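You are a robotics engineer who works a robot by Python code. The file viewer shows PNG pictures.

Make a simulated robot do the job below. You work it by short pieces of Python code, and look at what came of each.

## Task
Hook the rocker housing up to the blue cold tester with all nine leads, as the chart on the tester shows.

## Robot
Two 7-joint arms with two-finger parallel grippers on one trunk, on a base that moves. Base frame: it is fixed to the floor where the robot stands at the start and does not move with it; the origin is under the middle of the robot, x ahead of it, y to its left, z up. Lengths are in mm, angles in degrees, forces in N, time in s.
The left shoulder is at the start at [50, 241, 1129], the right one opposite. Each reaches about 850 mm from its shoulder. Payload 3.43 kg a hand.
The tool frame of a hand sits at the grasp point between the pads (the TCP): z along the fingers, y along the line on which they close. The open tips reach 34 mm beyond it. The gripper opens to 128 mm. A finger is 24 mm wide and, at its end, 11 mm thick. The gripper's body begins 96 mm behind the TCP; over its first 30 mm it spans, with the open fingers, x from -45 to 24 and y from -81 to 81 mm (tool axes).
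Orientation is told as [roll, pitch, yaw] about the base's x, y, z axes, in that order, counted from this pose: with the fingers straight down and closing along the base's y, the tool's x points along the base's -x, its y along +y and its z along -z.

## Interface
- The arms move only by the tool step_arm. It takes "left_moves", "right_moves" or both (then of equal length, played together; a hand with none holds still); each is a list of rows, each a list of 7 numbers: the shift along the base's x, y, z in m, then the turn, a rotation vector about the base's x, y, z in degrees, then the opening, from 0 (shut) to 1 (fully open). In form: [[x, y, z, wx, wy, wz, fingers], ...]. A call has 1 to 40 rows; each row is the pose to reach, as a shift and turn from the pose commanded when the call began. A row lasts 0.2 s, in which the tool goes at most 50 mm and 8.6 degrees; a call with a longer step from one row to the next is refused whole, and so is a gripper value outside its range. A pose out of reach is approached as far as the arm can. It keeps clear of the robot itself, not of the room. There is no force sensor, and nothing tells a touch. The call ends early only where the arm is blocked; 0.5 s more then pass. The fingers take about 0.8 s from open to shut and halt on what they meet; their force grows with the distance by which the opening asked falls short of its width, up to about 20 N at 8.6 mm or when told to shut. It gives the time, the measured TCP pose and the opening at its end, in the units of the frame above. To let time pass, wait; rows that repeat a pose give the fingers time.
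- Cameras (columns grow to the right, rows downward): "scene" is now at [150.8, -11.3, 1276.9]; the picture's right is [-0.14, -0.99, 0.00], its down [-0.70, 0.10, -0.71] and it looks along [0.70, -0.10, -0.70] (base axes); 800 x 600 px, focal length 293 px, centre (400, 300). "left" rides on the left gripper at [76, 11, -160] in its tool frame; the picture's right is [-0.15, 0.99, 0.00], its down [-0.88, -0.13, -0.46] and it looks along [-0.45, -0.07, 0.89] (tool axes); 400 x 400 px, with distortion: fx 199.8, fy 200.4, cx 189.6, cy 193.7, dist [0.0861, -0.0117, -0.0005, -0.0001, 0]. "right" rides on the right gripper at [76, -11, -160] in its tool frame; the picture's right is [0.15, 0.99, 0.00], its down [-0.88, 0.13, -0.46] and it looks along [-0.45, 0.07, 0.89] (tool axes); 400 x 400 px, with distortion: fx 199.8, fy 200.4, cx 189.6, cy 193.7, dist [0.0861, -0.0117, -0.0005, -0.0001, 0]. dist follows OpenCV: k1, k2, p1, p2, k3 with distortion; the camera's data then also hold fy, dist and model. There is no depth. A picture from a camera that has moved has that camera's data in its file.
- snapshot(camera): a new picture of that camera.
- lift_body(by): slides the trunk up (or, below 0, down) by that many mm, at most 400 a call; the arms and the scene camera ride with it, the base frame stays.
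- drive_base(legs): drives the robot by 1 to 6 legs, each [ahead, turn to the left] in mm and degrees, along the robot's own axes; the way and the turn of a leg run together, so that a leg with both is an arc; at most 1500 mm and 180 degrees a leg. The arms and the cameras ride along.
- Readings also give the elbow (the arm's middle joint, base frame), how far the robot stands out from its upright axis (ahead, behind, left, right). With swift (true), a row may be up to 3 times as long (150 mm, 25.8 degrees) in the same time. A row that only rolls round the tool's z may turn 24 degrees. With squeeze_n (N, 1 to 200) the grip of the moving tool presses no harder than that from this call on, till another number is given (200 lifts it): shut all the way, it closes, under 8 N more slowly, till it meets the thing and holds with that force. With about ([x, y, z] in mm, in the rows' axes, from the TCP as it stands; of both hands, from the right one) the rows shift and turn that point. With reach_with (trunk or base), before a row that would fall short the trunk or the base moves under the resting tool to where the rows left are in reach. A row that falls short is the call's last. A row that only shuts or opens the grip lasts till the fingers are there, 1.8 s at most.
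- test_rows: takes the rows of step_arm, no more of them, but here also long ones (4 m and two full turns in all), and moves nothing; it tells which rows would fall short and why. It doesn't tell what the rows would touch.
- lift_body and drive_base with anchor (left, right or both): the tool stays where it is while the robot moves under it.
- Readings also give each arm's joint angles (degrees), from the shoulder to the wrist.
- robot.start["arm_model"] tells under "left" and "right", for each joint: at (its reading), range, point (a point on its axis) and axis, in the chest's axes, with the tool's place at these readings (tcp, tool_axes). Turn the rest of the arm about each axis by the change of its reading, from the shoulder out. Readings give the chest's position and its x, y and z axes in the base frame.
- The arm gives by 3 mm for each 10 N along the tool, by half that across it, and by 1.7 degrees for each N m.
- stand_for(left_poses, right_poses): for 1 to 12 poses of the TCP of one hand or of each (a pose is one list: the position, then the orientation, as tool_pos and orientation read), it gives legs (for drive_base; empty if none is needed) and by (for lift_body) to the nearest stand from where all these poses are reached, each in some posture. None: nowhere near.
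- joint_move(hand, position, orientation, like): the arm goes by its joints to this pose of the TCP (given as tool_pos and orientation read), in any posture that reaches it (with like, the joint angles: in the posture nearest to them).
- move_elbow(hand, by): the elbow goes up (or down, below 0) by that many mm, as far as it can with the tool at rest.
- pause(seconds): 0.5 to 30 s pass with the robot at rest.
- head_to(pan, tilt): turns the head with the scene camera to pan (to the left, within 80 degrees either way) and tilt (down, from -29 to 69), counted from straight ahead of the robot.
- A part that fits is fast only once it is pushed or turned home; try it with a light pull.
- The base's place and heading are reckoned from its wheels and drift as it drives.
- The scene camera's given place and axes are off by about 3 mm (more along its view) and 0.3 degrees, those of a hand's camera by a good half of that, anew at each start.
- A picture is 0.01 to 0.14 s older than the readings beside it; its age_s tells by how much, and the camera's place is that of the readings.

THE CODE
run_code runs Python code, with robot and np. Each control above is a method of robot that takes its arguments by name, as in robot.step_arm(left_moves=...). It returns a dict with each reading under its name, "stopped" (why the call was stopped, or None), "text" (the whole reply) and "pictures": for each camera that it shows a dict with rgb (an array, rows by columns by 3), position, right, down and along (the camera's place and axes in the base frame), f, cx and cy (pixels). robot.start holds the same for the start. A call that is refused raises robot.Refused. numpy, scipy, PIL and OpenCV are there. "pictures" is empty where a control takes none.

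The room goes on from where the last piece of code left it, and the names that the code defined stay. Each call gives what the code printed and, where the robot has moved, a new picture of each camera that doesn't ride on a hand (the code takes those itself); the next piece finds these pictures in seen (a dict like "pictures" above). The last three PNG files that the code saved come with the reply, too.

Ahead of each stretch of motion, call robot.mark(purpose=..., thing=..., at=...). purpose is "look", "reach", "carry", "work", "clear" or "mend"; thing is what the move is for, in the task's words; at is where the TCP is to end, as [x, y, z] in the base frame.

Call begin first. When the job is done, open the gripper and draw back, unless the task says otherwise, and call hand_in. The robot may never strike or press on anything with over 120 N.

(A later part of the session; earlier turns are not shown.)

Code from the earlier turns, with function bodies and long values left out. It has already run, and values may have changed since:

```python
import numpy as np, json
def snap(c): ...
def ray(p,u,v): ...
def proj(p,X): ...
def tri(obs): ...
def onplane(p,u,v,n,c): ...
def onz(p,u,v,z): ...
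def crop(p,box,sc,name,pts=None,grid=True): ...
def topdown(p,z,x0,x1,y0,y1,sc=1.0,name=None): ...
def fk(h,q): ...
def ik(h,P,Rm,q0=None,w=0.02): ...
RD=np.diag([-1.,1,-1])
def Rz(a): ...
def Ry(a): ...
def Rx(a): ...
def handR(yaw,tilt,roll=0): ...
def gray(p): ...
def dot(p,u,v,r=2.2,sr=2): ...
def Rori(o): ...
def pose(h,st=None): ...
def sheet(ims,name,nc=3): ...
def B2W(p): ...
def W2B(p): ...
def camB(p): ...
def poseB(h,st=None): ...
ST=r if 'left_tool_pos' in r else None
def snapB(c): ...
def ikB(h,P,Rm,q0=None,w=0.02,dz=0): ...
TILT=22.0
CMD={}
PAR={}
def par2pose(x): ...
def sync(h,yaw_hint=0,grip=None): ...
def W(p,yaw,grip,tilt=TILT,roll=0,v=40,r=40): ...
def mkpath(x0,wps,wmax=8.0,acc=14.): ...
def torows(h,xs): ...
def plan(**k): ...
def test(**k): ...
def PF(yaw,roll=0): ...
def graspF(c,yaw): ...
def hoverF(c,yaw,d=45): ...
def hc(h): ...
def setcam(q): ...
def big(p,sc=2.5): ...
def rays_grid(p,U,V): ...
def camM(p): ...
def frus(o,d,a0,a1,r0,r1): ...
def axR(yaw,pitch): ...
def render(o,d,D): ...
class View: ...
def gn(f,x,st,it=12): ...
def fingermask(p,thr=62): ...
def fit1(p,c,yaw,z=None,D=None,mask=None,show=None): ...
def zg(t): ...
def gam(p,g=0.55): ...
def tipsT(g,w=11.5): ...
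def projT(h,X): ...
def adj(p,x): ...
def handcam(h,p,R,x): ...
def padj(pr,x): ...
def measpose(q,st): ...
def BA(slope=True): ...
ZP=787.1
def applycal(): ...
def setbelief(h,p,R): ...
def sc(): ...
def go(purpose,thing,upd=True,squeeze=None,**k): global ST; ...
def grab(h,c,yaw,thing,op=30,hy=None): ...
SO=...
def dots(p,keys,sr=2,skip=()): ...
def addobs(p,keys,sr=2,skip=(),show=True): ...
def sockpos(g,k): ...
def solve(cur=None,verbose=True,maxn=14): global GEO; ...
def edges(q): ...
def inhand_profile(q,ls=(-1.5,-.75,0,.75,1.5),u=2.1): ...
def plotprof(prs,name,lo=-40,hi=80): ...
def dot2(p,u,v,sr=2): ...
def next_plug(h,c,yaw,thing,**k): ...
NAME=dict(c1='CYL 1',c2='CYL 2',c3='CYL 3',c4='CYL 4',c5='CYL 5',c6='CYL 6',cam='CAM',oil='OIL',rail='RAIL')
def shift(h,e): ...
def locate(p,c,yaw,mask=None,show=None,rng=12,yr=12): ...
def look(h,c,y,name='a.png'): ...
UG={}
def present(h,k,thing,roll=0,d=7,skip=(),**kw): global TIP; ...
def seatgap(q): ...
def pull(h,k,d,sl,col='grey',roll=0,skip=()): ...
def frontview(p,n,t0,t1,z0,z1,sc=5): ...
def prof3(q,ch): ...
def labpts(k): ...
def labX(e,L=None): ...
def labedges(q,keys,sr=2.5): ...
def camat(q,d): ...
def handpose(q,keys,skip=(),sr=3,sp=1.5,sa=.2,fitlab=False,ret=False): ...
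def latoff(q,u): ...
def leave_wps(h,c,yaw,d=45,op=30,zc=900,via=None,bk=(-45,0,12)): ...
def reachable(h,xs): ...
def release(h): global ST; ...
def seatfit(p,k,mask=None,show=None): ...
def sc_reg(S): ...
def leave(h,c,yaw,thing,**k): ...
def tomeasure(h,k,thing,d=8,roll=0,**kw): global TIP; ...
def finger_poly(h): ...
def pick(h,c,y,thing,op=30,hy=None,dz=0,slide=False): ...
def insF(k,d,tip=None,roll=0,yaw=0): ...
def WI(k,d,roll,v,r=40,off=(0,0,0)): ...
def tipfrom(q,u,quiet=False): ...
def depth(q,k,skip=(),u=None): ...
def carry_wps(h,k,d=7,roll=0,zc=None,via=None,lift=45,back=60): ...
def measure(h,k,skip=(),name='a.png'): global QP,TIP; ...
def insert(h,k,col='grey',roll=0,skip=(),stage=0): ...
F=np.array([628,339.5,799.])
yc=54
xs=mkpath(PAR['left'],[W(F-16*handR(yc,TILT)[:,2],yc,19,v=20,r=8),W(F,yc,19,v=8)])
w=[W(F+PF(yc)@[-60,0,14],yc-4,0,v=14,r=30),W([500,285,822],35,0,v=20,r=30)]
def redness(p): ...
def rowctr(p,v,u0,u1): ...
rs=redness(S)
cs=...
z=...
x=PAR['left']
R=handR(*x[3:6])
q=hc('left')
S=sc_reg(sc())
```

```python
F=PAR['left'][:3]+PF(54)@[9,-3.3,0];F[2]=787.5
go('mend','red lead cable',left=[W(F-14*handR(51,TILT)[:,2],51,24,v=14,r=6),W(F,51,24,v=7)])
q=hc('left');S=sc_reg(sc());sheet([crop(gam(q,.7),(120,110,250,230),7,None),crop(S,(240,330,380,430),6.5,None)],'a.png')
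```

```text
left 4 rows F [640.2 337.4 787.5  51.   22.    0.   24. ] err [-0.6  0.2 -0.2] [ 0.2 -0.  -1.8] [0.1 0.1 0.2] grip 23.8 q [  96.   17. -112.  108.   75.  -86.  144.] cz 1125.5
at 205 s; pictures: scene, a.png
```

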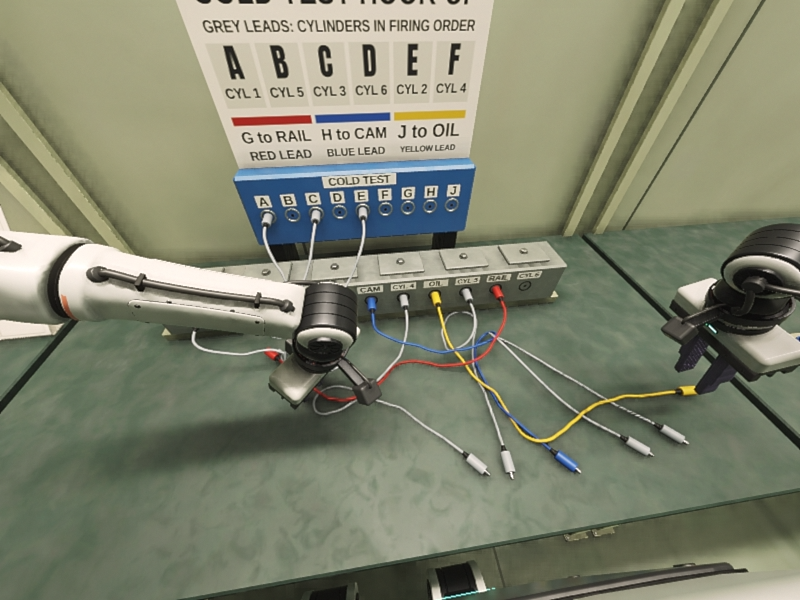

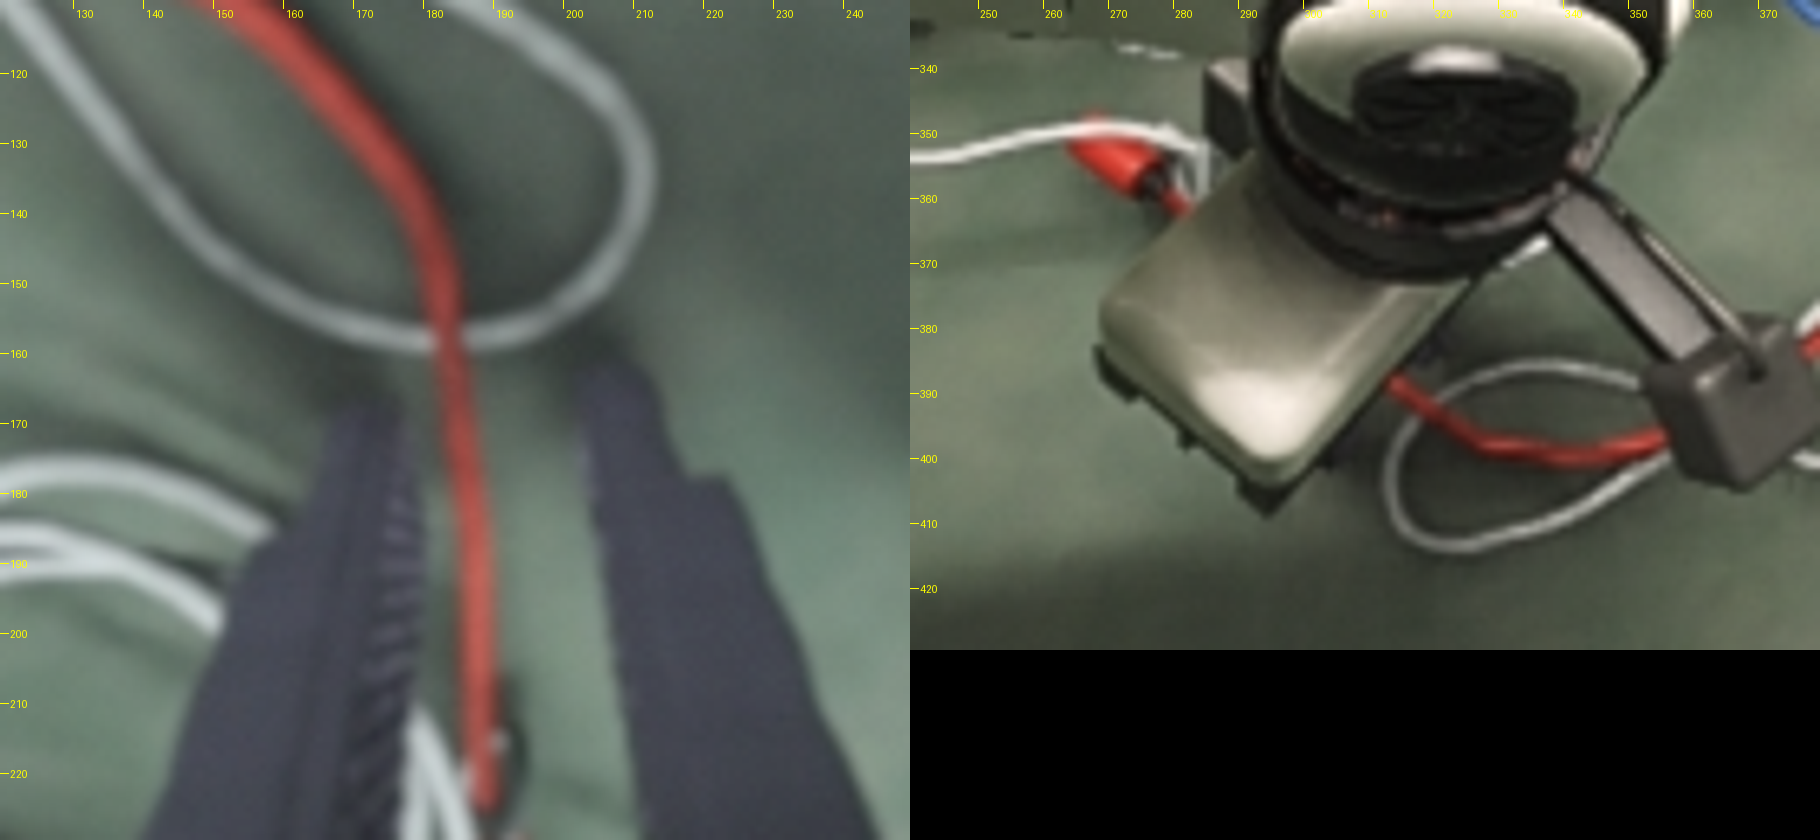

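```python
x=PAR['left'].copy();x[:3]+=PF(51)@[0,-2.5,0];z=x.copy();z[6]=0
go('mend','red lead cable',left=np.vstack([x,z]))
q=hc('left');a=crop(gam(q,.7),(120,110,250,230),6,None)
F=PAR['left'][:3]
w=[W(F+PF(51)@[-65,0,26],48,0,v=14,r=30),W([505,275,822],35,0,v=20,r=30)]
if ST['left_grip_width']>1 and reachable('left',plan(left=w)['left']): go('mend','red lead, out of the grey loop',left=w)
q=hc('left');S=sc_reg(sc());sheet([a,crop(gam(q,.8),(80,90,310,270),3.5,None)],'a.png');crop(S,(200,300,440,500),5,'b.png');
```

```text
left 2 rows F [642.  335.9 787.1  51.1  22.    0.1   0. ] err [-0.6 -0.3 -0.6] [ 0.5 -0.  -0. ] [0.1 0.1 0.1] grip 3.7 q [  96.   17. -112.  108.   75.  -86.  144.] cz 1125.5
left 11 rows F [505. 275. 822.  35.  22.   0.   0.] err [ 0.1 -1.2  1.2] [-0.9 -1.1  0.9] [0.1 0.2 0.2] grip 3.7 q [  98.    4. -107.  128.   78.  -93.  159.] cz 1130.7
at 209 s; pictures: scene, a.png, b.png
```

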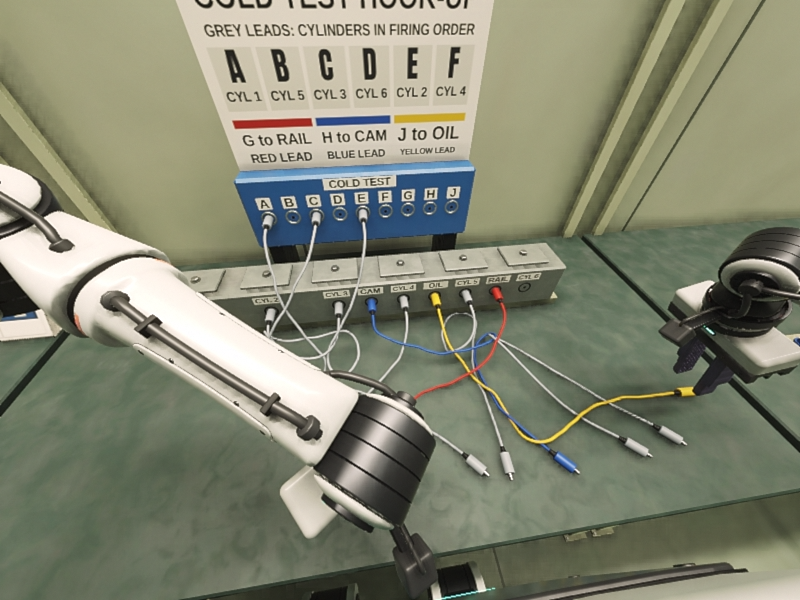

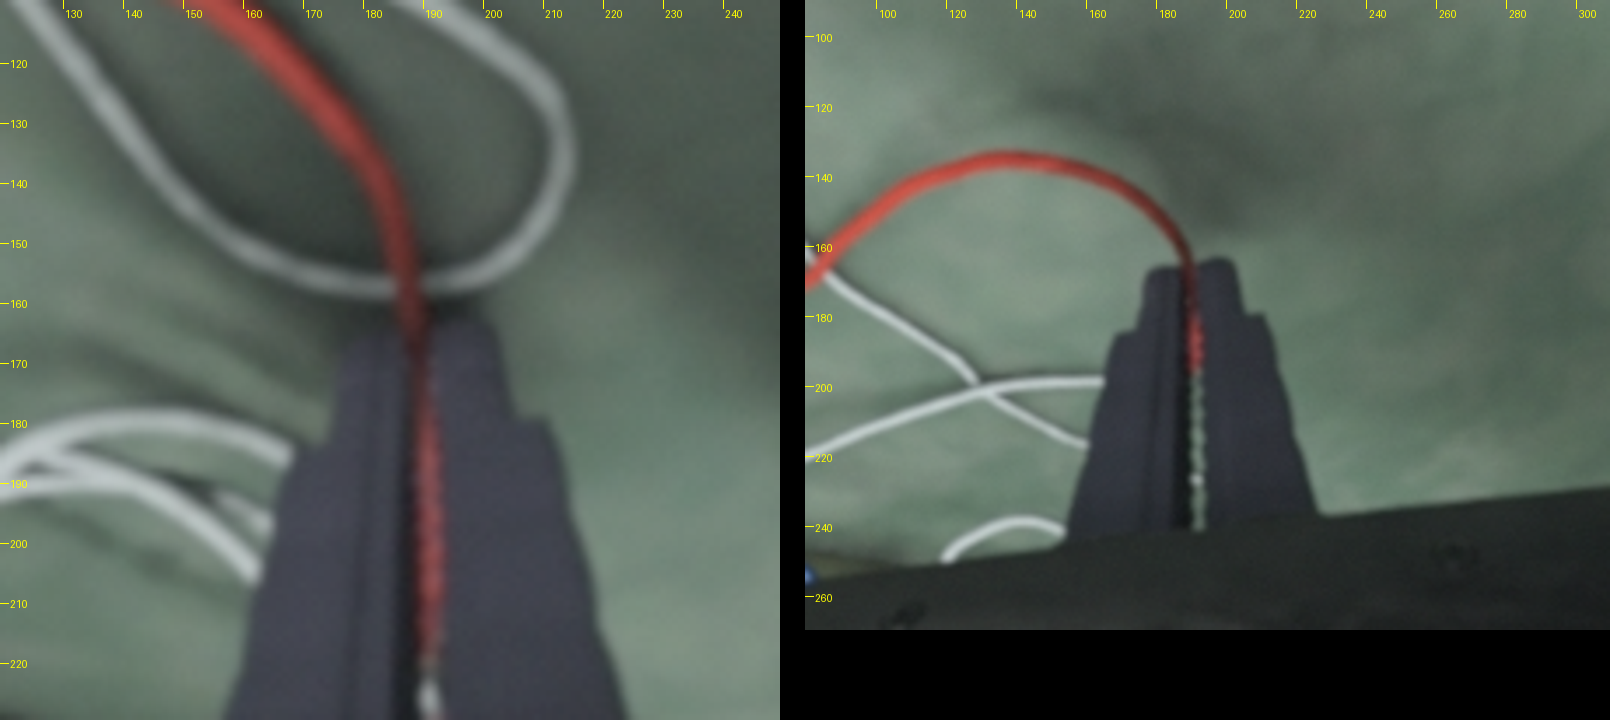

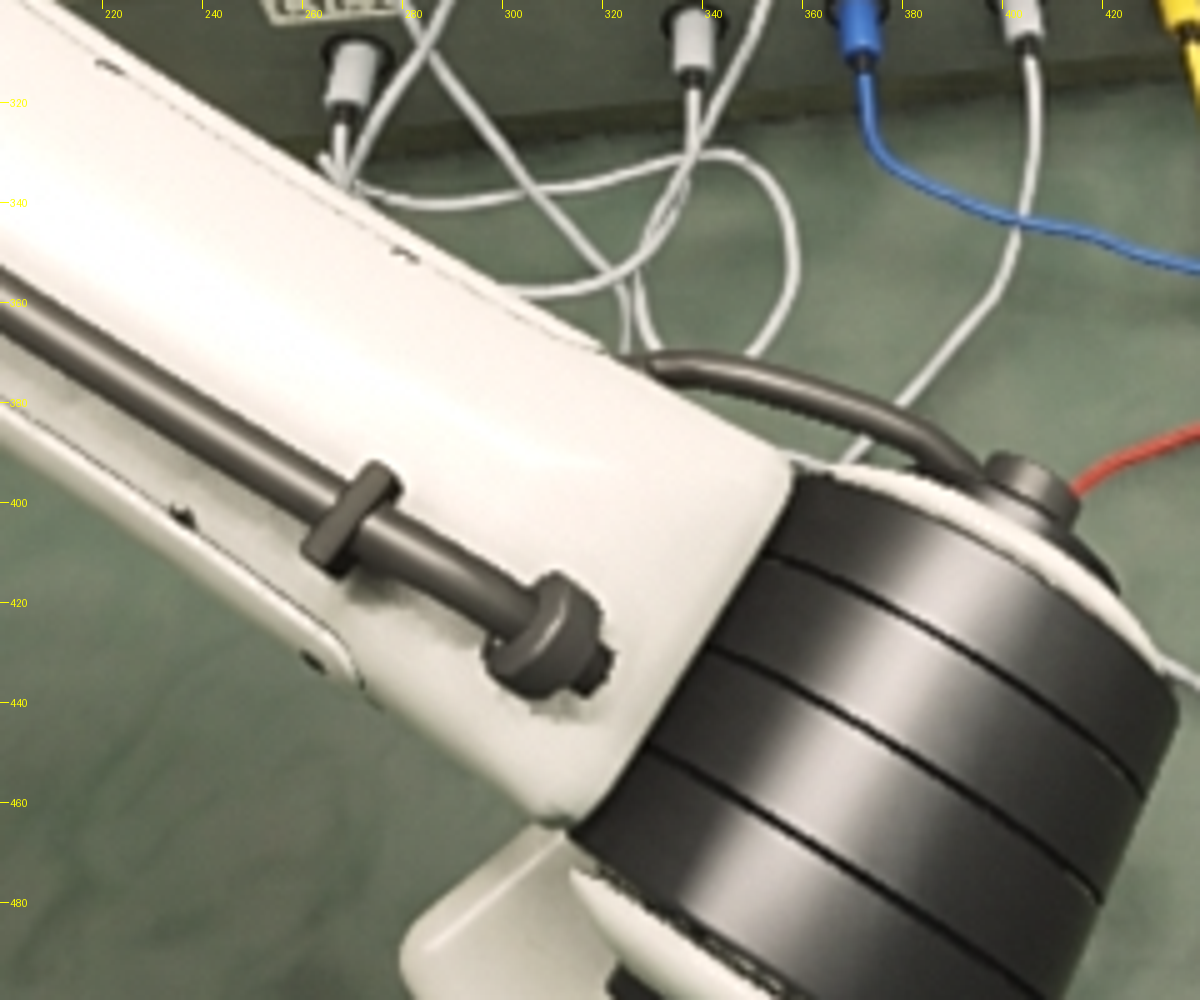

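```python
xs=mkpath(PAR['left'],[W([492,305,815],42,0,v=15,r=15),W([486,312,787],44,0,v=12)]);z=xs[-1].copy();z[6]=40
if reachable('left',xs): go('mend','red lead, laid on the clear part of the bench',left=np.vstack([xs,z]))
q=hc('left');S=sc_reg(sc());crop(gam(q,.8),(60,100,330,270),5,'a.png');topdown(q,785,470,720,220,480,3.5,'b.png');
```

```text
left 6 rows F [486. 312. 787.  44.  22.   0.  40.] err [-1.2  1.5  1.4] [ 1.3  1.5 -0.6] [-0.1 -0.4 -0.1] grip 39.3 q [  93.    7. -113.  132.   73.  -93.  171.] cz 1130.7
at 211 s; pictures: scene, a.png, b.png
```

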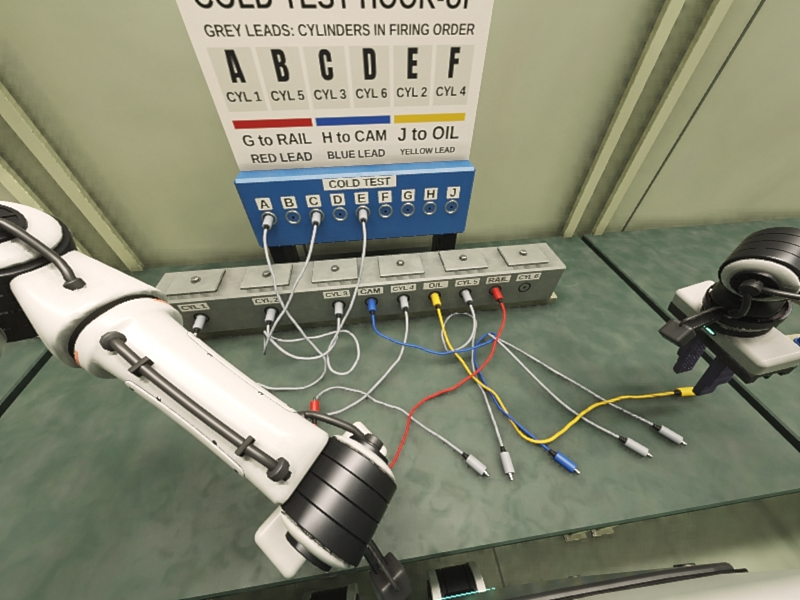

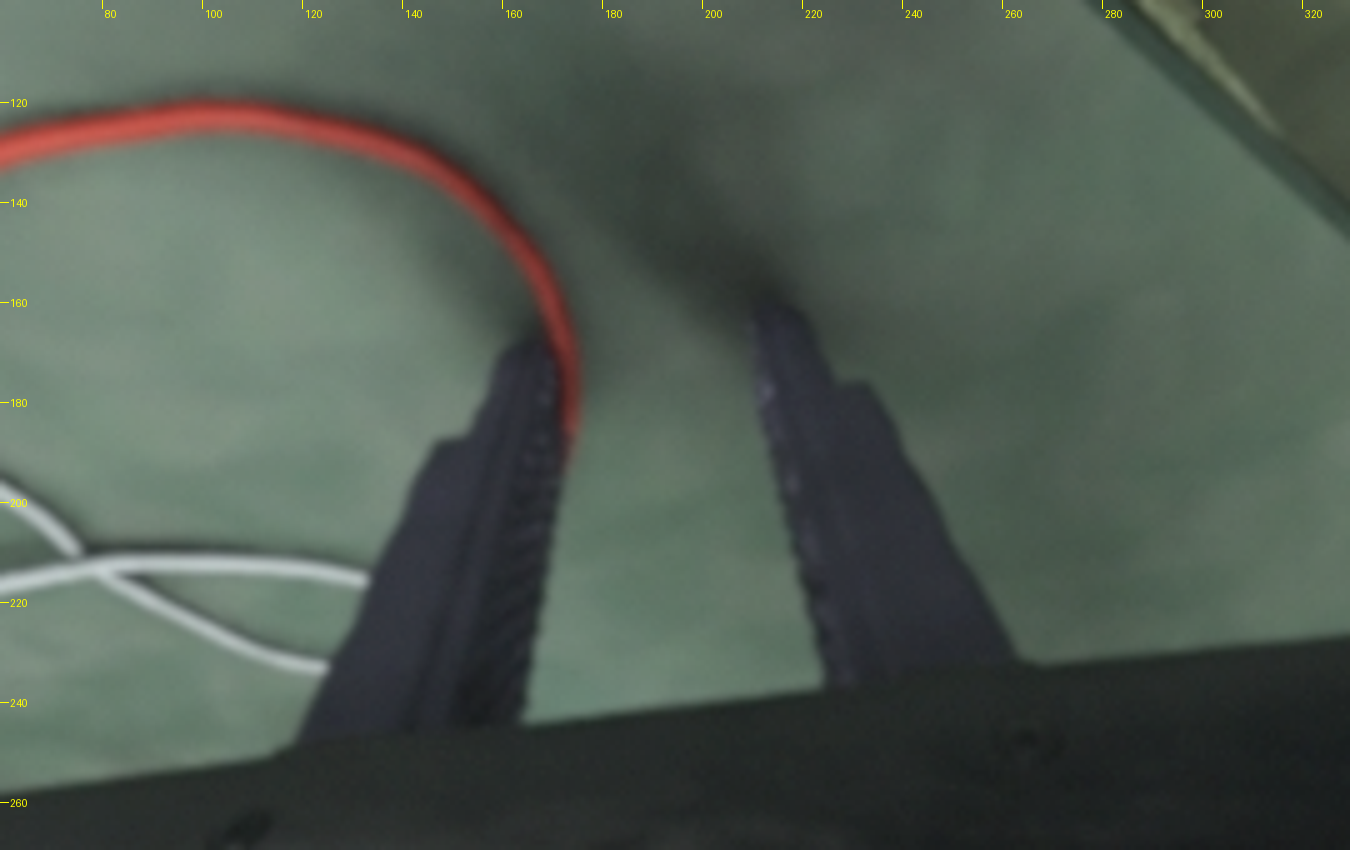

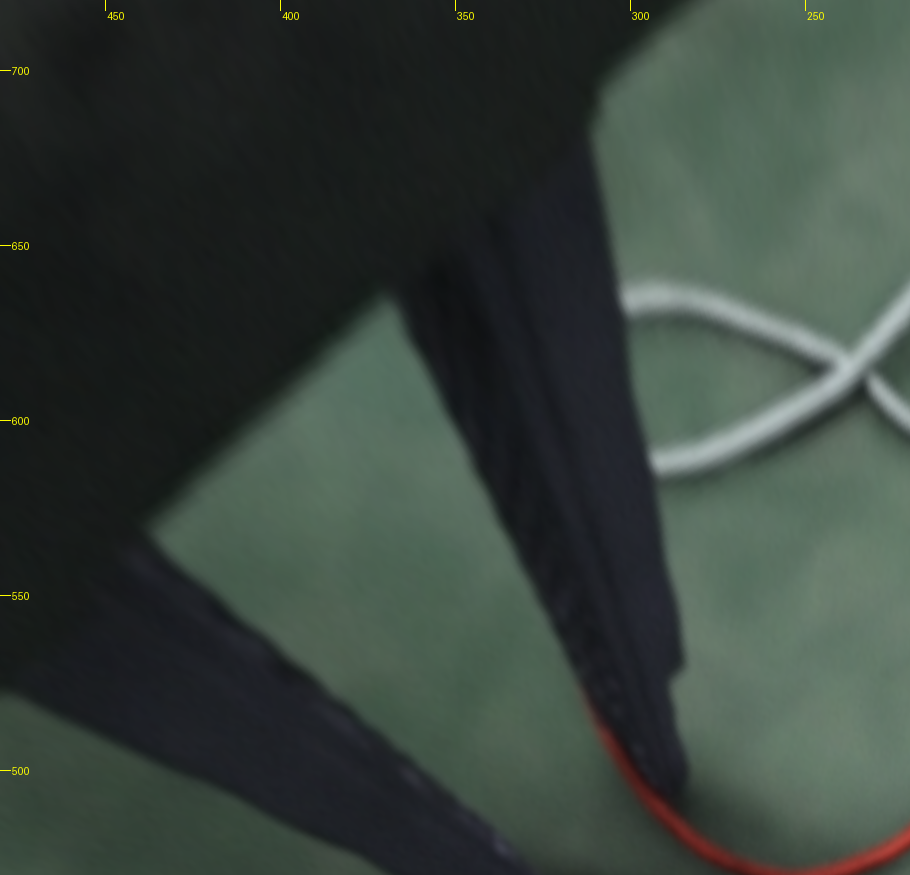

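```python
x=PAR['left'].copy();x[:3]+=PF(44)@[0,-12,0];x[3]=38;xs0=mkpath(PAR['left'],[W(x[:3],38,30,v=10)]);z=xs0[-1].copy();z[6]=0
xs=mkpath(z,[W([470,318,812],30,0,tilt=14,v=14,r=15),W([448,322,786],24,0,tilt=9,v=12)]);z2=xs[-1].copy();z2[6]=30
al=np.vstack([xs0,z,xs,z2])
if reachable('left',al): go('mend','red lead, drawn off the grey cable',left=al)
q=hc('left');S=sc_reg(sc());crop(gam(q,.8),(60,100,330,270),5,'a.png');topdown(S,785,470,720,220,480,3.5,'b.png');
```

```text
left hand would fall short: row 7, 8, 9, 10, 11, 12, 13, 14 (row 7: the arm would meet the robot's body; short by 12.0 mm and 4.0 degrees; no clear posture reaches the last pose from here; it does with the base -100.0 mm ahead and 0.0 to the left; it does with the tool turned by [-1.0, 15.0, 0.0] degrees about the base axes; with reach_with the robot looks for a place from which the rows are in reach)
at 211 s; pictures: scene, a.png, b.png
```

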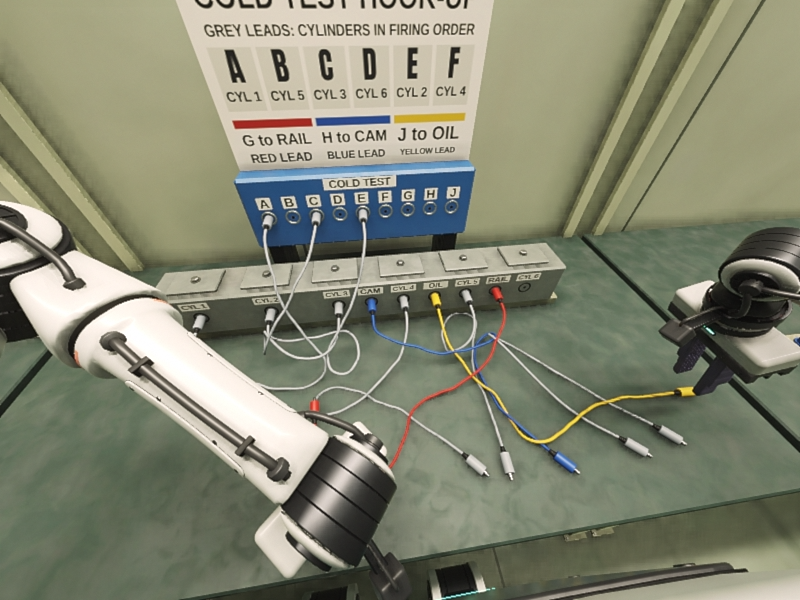

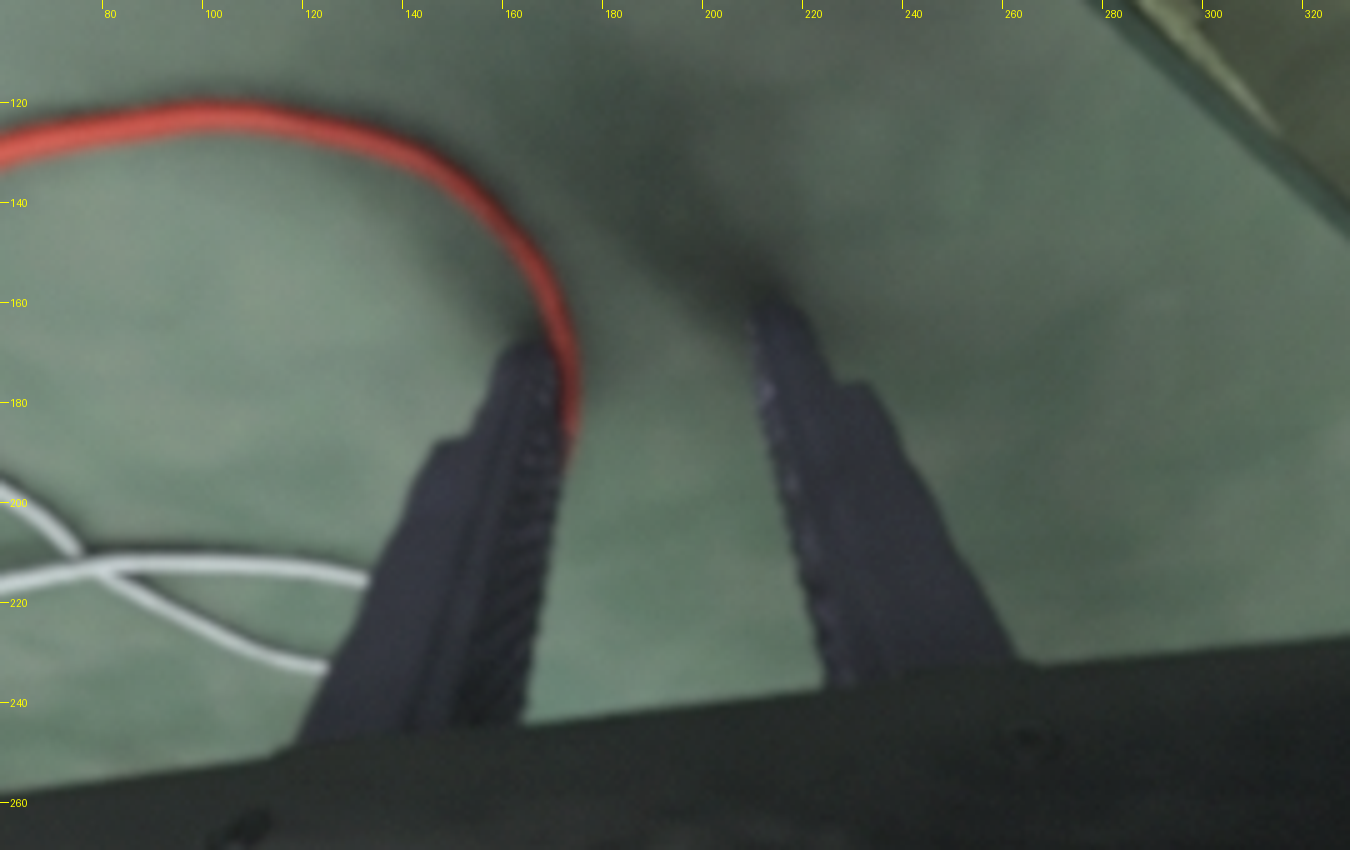

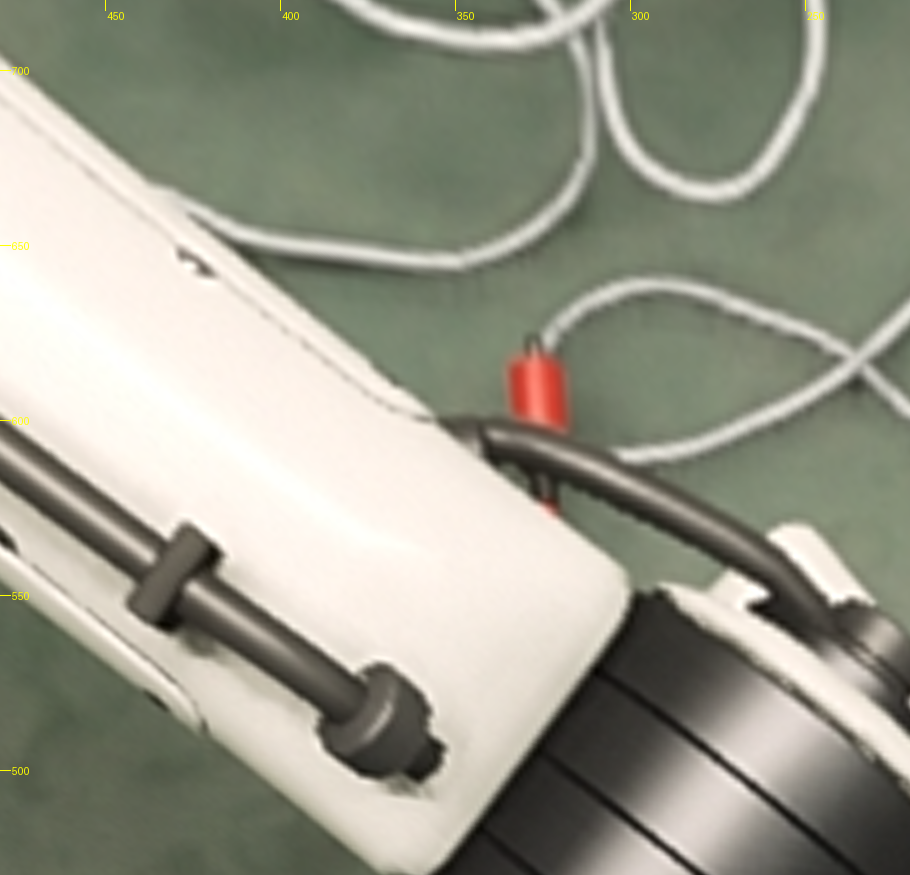

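```python
x=PAR['left'].copy();x[:3]+=PF(44)@[0,-14,-2];xs0=mkpath(PAR['left'],[W(x[:3],32,30,tilt=2,v=10)]);z=xs0[-1].copy();z[6]=0
xs=mkpath(z,[W([472,312,803],26,0,tilt=-3,v=14,r=12),W([450,318,784],22,0,tilt=-8,v=12)]);z2=xs[-1].copy();z2[6]=24
al=np.vstack([xs0,z,xs,z2]);print(x[:3])
if reachable('left',al):
    go('mend','red lead, drawn off the grey cable',left=al)
    q=hc('left');S=sc_reg(sc());crop(gam(q,.8),(60,100,330,270),5,'a.png');topdown(S,785,470,720,220,480,3.5,'b.png');
```

```text
[495.847 302.751 785.226]
left 20 rows F [450. 318. 784.  22.  -8.   0.  24.] err [-0.3  0.7 -0.3] [-0.3 -1.1 -1.4] [-0.3 -0.1  0.1] grip 24.1 q [  91.   34. -110.  134.   84.  -71.  121.] cz 1130.3
at 216 s; pictures: scene, a.png, b.png
```

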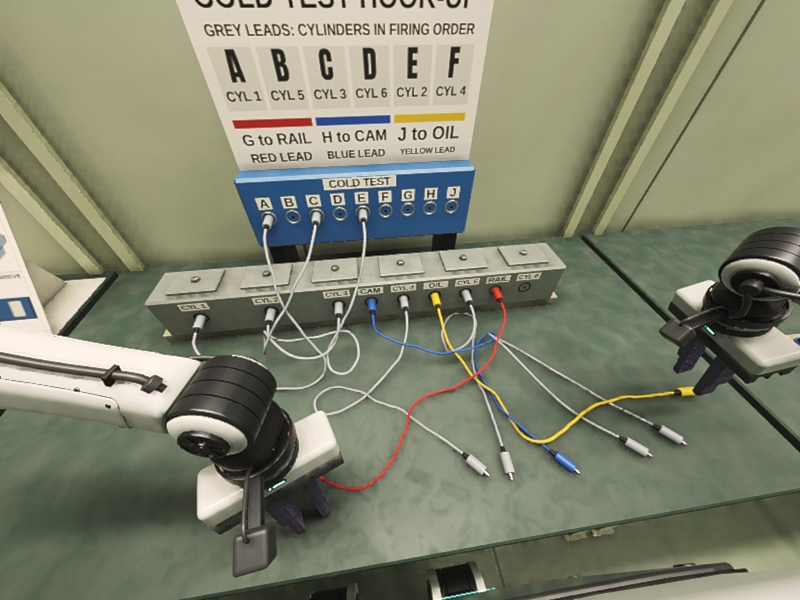

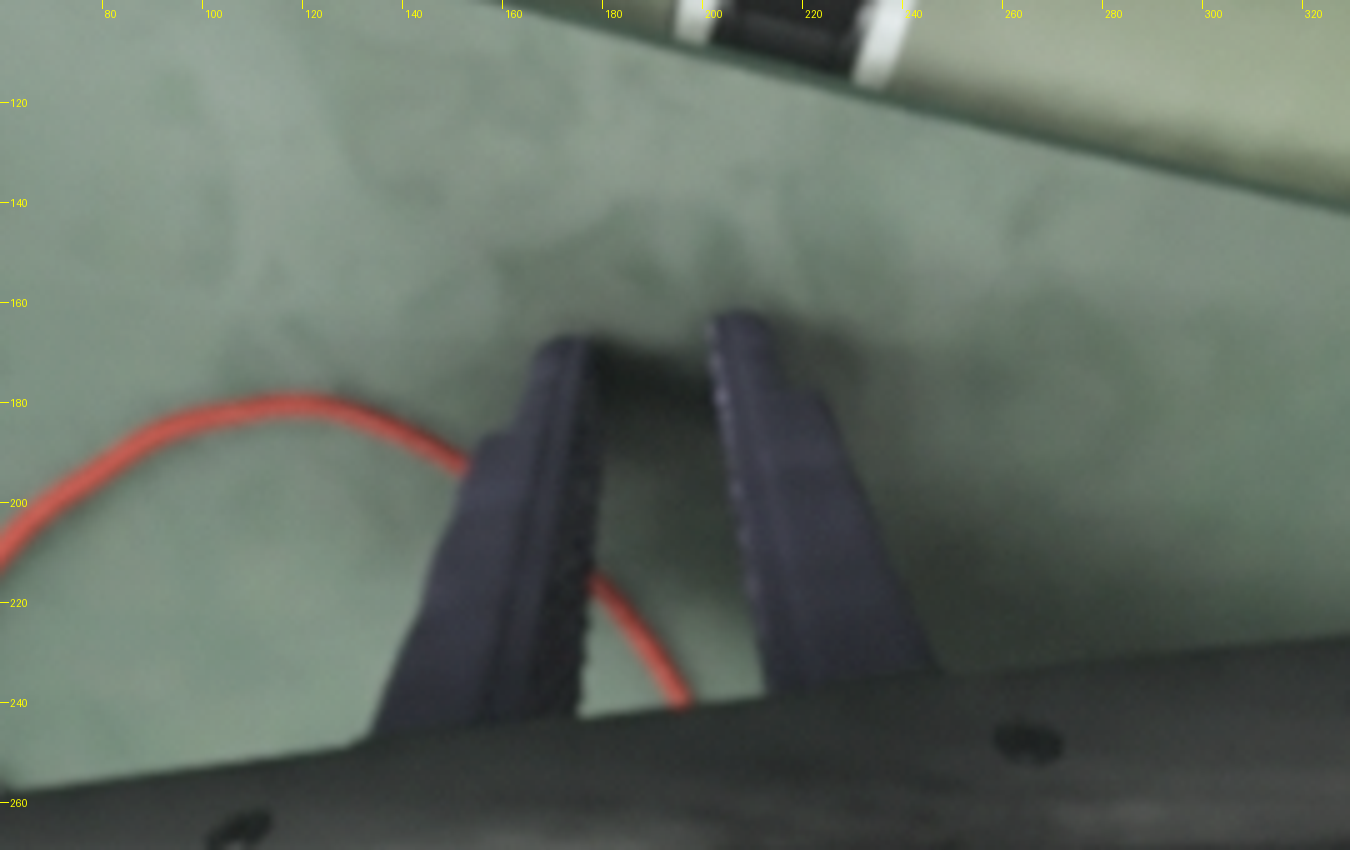

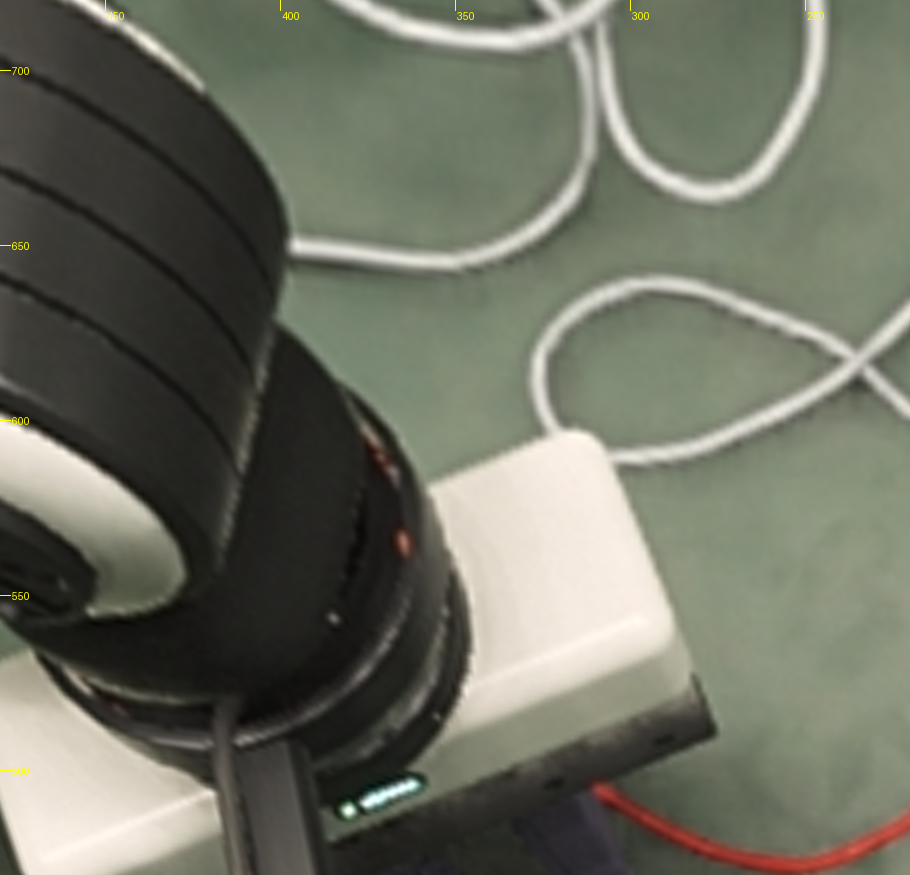

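```python
print([onz(q,u,v,782).round(0) for u,v in[(150,192),(179,216),(188,226),(196,239)]])
c=np.array([570,378,ZP]);y=35
w=[W(PAR['left'][:3]+[6,0,40],24,28,tilt=-4,v=25,r=25),W(hoverF(c,y,55),y,30,v=22)]
if reachable('left',plan(left=w)['left']):
    go('reach','red lead free plug',left=w)
    q=hc('left');S=sc_reg(sc());crop(gam(q,.8),(60,80,330,270),4,'a.png');topdown(q,786,500,700,270,470,4,'b.png');
```

```text
[array([479., 279., 782.]), array([499., 316., 782.]), array([509., 329., 782.]), array([523., 342., 782.])]
left 9 rows F [551.5 365.  834.8  35.   22.    0.   30. ] err [0.2 0.  2.1] [-0.  -0.   2.4] [ 0.1 -0.  -0.2] grip 30.0 q [ 103.   26. -111.  136.   74.  -89.  145.] cz 1128.6
at 219 s; pictures: scene, a.png, b.png
```

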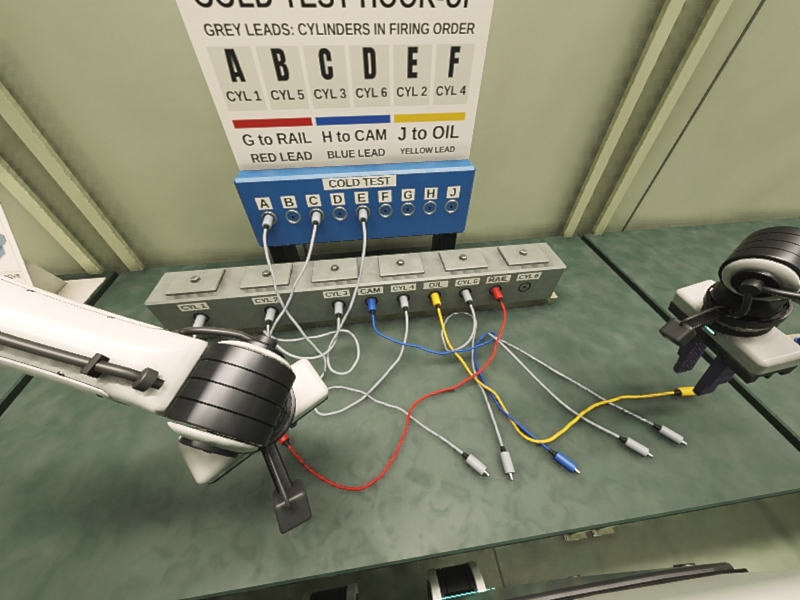

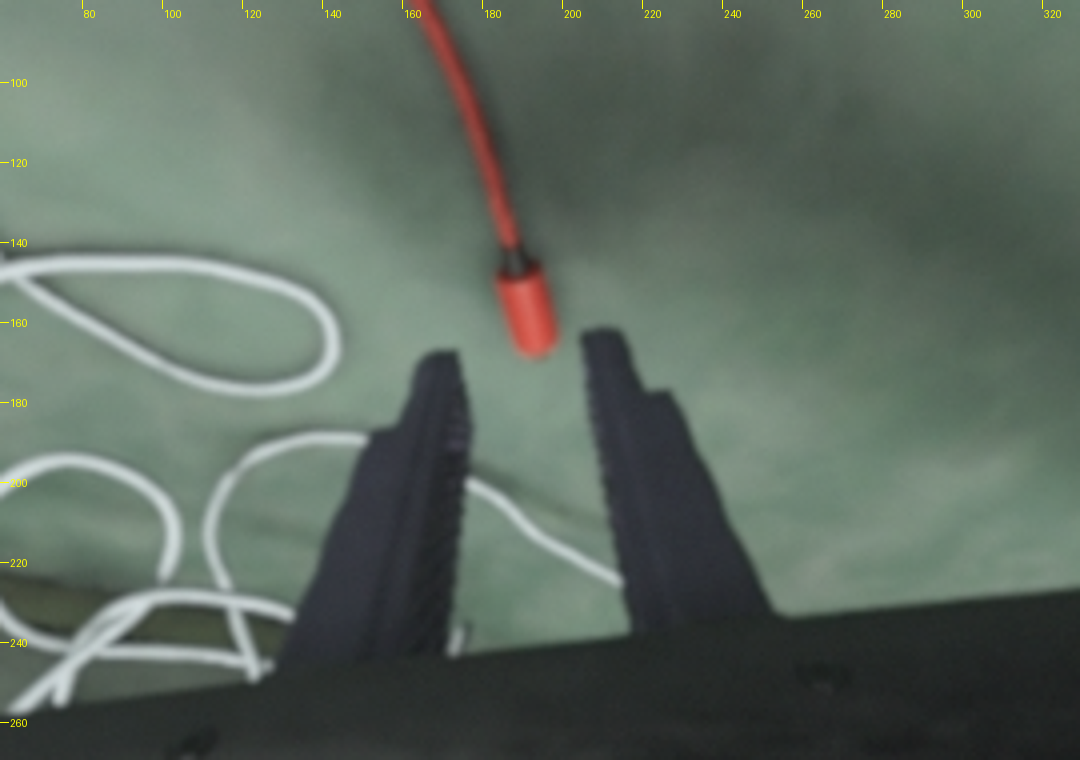

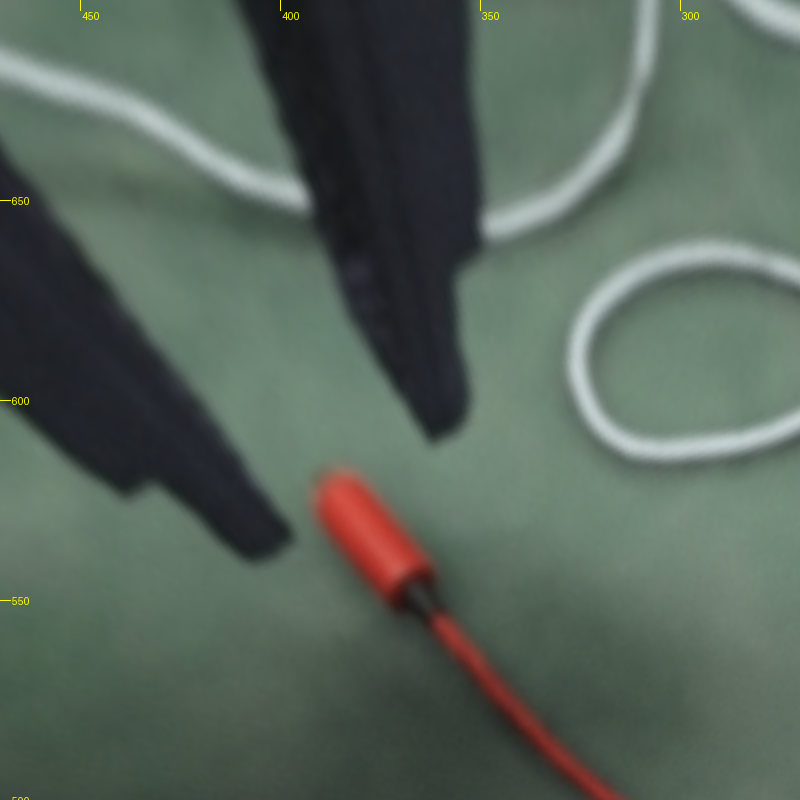

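```python
c,y=locate(q,[562,373],38,fingermask(q),rng=6,yr=6);DT=0.
if pick('left',c-PF(y)@[1,0,0],y,'red lead free plug',op=28):
    if tomeasure('left','G','red lead plug to tester socket G',d=8,lift=90,via=[[670,230,1000]],roll=-24,back=45): measure('left','G',skip=['F','H'])
```

```text
plug left [562.  374.6 787.1] 39.9 e 3.6
left 6 rows F [559.7 372.7 783.8  39.9  22.    0.    0. ] err [ 1.3 -0.4  1.6] [ 2.2 -0.5  0.2] [ 0.1 -0.2 -0.3] grip 13.7 q [  97.   24. -118.  131.   66.  -86.  149.] cz 1128.1
  edges -18.25 27.7 front from 18.16 17.84
  u 2.55 front planned 15.29 seen 18.0 -> u 3.36
left 19 rows F [850.8 122.8 991.4   0.   22.  -24.    0. ] err [-1.  -0.3 -3.3] [-0.5  0.5 -3.3] [0.1 0.2 0. ] grip 13.7 q [ 99.   2. -87.  56.  90. -66.  60.] cz 1125.6
  cam dev [-0.1   0.6  -1.36  0.07  0.07  0.04] F dev [-0.13  0.65 -1.39] ['G', 'J'] 23 edges rms 0.11 cost 1.9 
  edges -17.75 26.55 front from 16.14 17.65
  grasp edges [-18.25  27.7 ] tip - socket [-9.02  0.78 -3.95]
at 225 s; pictures: scene, a.png
```

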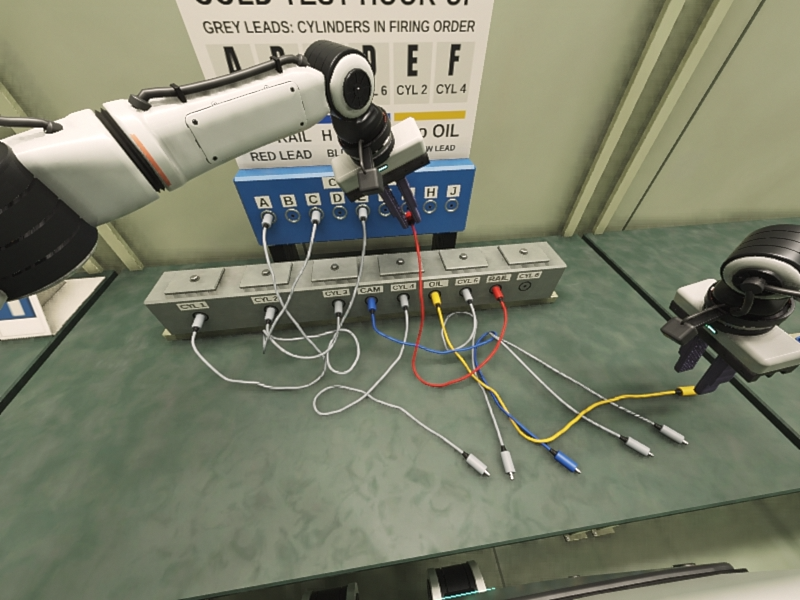

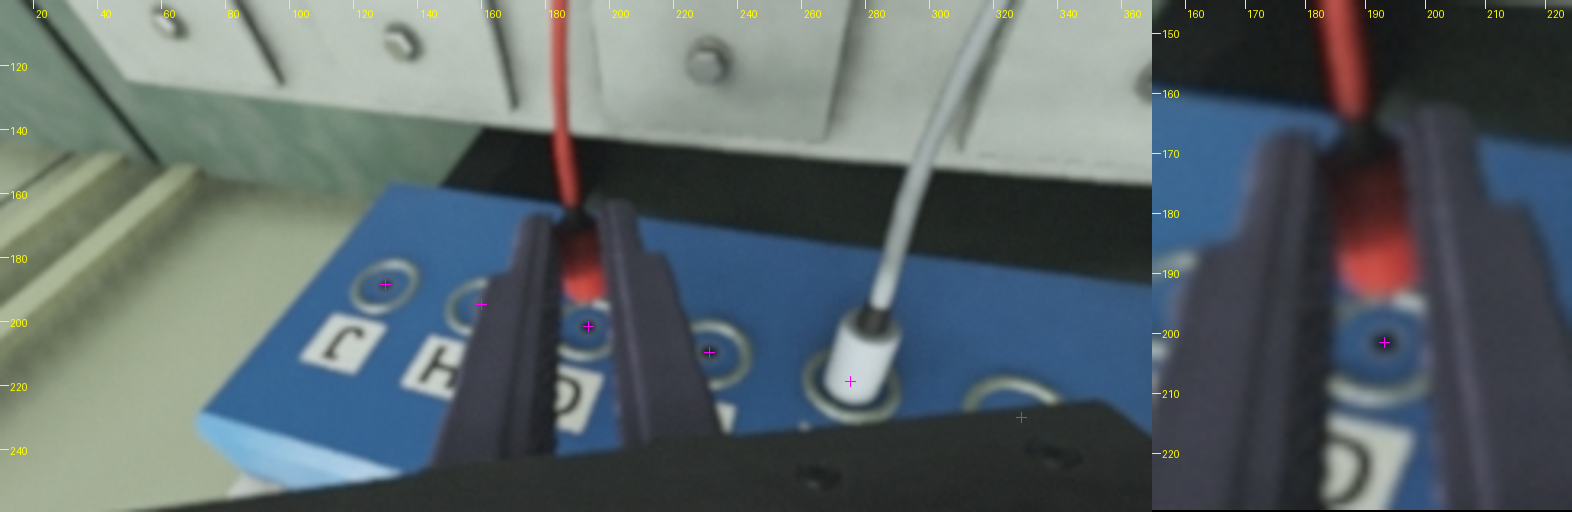

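```python
UG['left']=3.0;TIP=np.array([27.5,0,3.0])
def align(h,k,roll=0,skip=(),d=3.5):
    global TIP
    tip=TIP.copy();go('work','lead plug into '+NAME[k],upd=False,**{h:[WI(k,d+2.5,roll,4,1),WI(k,d,roll,3)]});measure(h,k,skip,name='b.png');TIP=tip
    e=PAR[h][:3]+CMD[h][1]@(RD.T@Ry(TILT))@TIP-SO[k];print('  now',e.round(2));return e
e=align('left','G',-24,['H'])
if np.hypot(e[1],e[2])<2: insert('left','G','red',roll=-24,skip=['H'])
```

```text
left 2 rows F [855.  122.9 991.7   0.   22.  -24.    0. ] err [ 0.6 -0.2  0.9] [-1.2  0.3  0.4] [ 0.3 -0.2  0.1] grip 13.7 q [ 99.   1. -87.  54.  90. -66.  59.] cz 1125.6
  cam dev [0.39 0.26 0.54 0.08 0.03 0.04] F dev [0.38 0.31 0.52] ['F', 'J'] 28 edges rms 0.11 cost 1.6 
  edges -17.95 28.38 front from 18.28 17.75
  grasp edges [-18.25  27.7 ] tip - socket [-2.6   0.33  0.51]
  now [-3.12  0.33  0.51]
left 3 rows F [864.5 122.9 991.7   0.   22.  -24.    0. ] err [-3.1  0.1  0. ] [-3.4  0.8  0.1] [-0.3  0.2 -0.1] grip 13.7 q [ 99.   0. -86.  51.  91. -66.  56.] cz 1125.6
  cam dev [ 0.37  0.23  0.6  -0.09  0.07  0.09] F dev [-2.85  0.04  0.63] ['D', 'F', 'J'] 30 edges rms 0.12 cost 2.0 
  edges -17.26 27.97 front from 17.89 18.43
  => tip - socket [3.82 0.05 0.5 ] slip 0.66
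left 3 rows F [875.5 122.9 991.7   0.   22.  -24.    0. ] err [-6.9 -0.2  0.9] [-6.6 -0.1 -1. ] [-0.3  0.8 -0.5] grip 13.8 q [ 98.  -2. -85.  46.  92. -67.  53.] cz 1126.6
  cam dev [0.25 0.15 0.76 0.11 0.07 0.23] F dev [-7.09  0.01  0.61] ['D', 'F', 'J'] 34 edges rms 0.16 cost 5.0 
  edges -18.23 27.06 front from 17.03 17.48
  => tip - socket [ 9.7 -0.1  0.2] slip -0.25
  gap 16.89
left 2 rows F [866.5 122.9 991.7   0.   22.  -24.    0. ] err [2.3 0.5 0.1] [ 1.7 -0.4 -0.3] [-0.4 -0.4  0. ] grip 13.7 q [ 98.  -0. -86.  50.  91. -66.  56.] cz 1126.7
  cam dev [-0.25 -0.08 -0.12  0.    0.06  0.18] F dev [ 2.22 -0.22  0.03] ['D', 'F', 'J'] 33 edges rms 0.12 cost 2.1 
  edges -17.72 27.13 front from 17.1 17.98
  => tip - socket [10.19 -0.11  0.16] slip 0.04
  gap 17.43
HOLDS
at 228 s; pictures: scene, b.png, a.png
```

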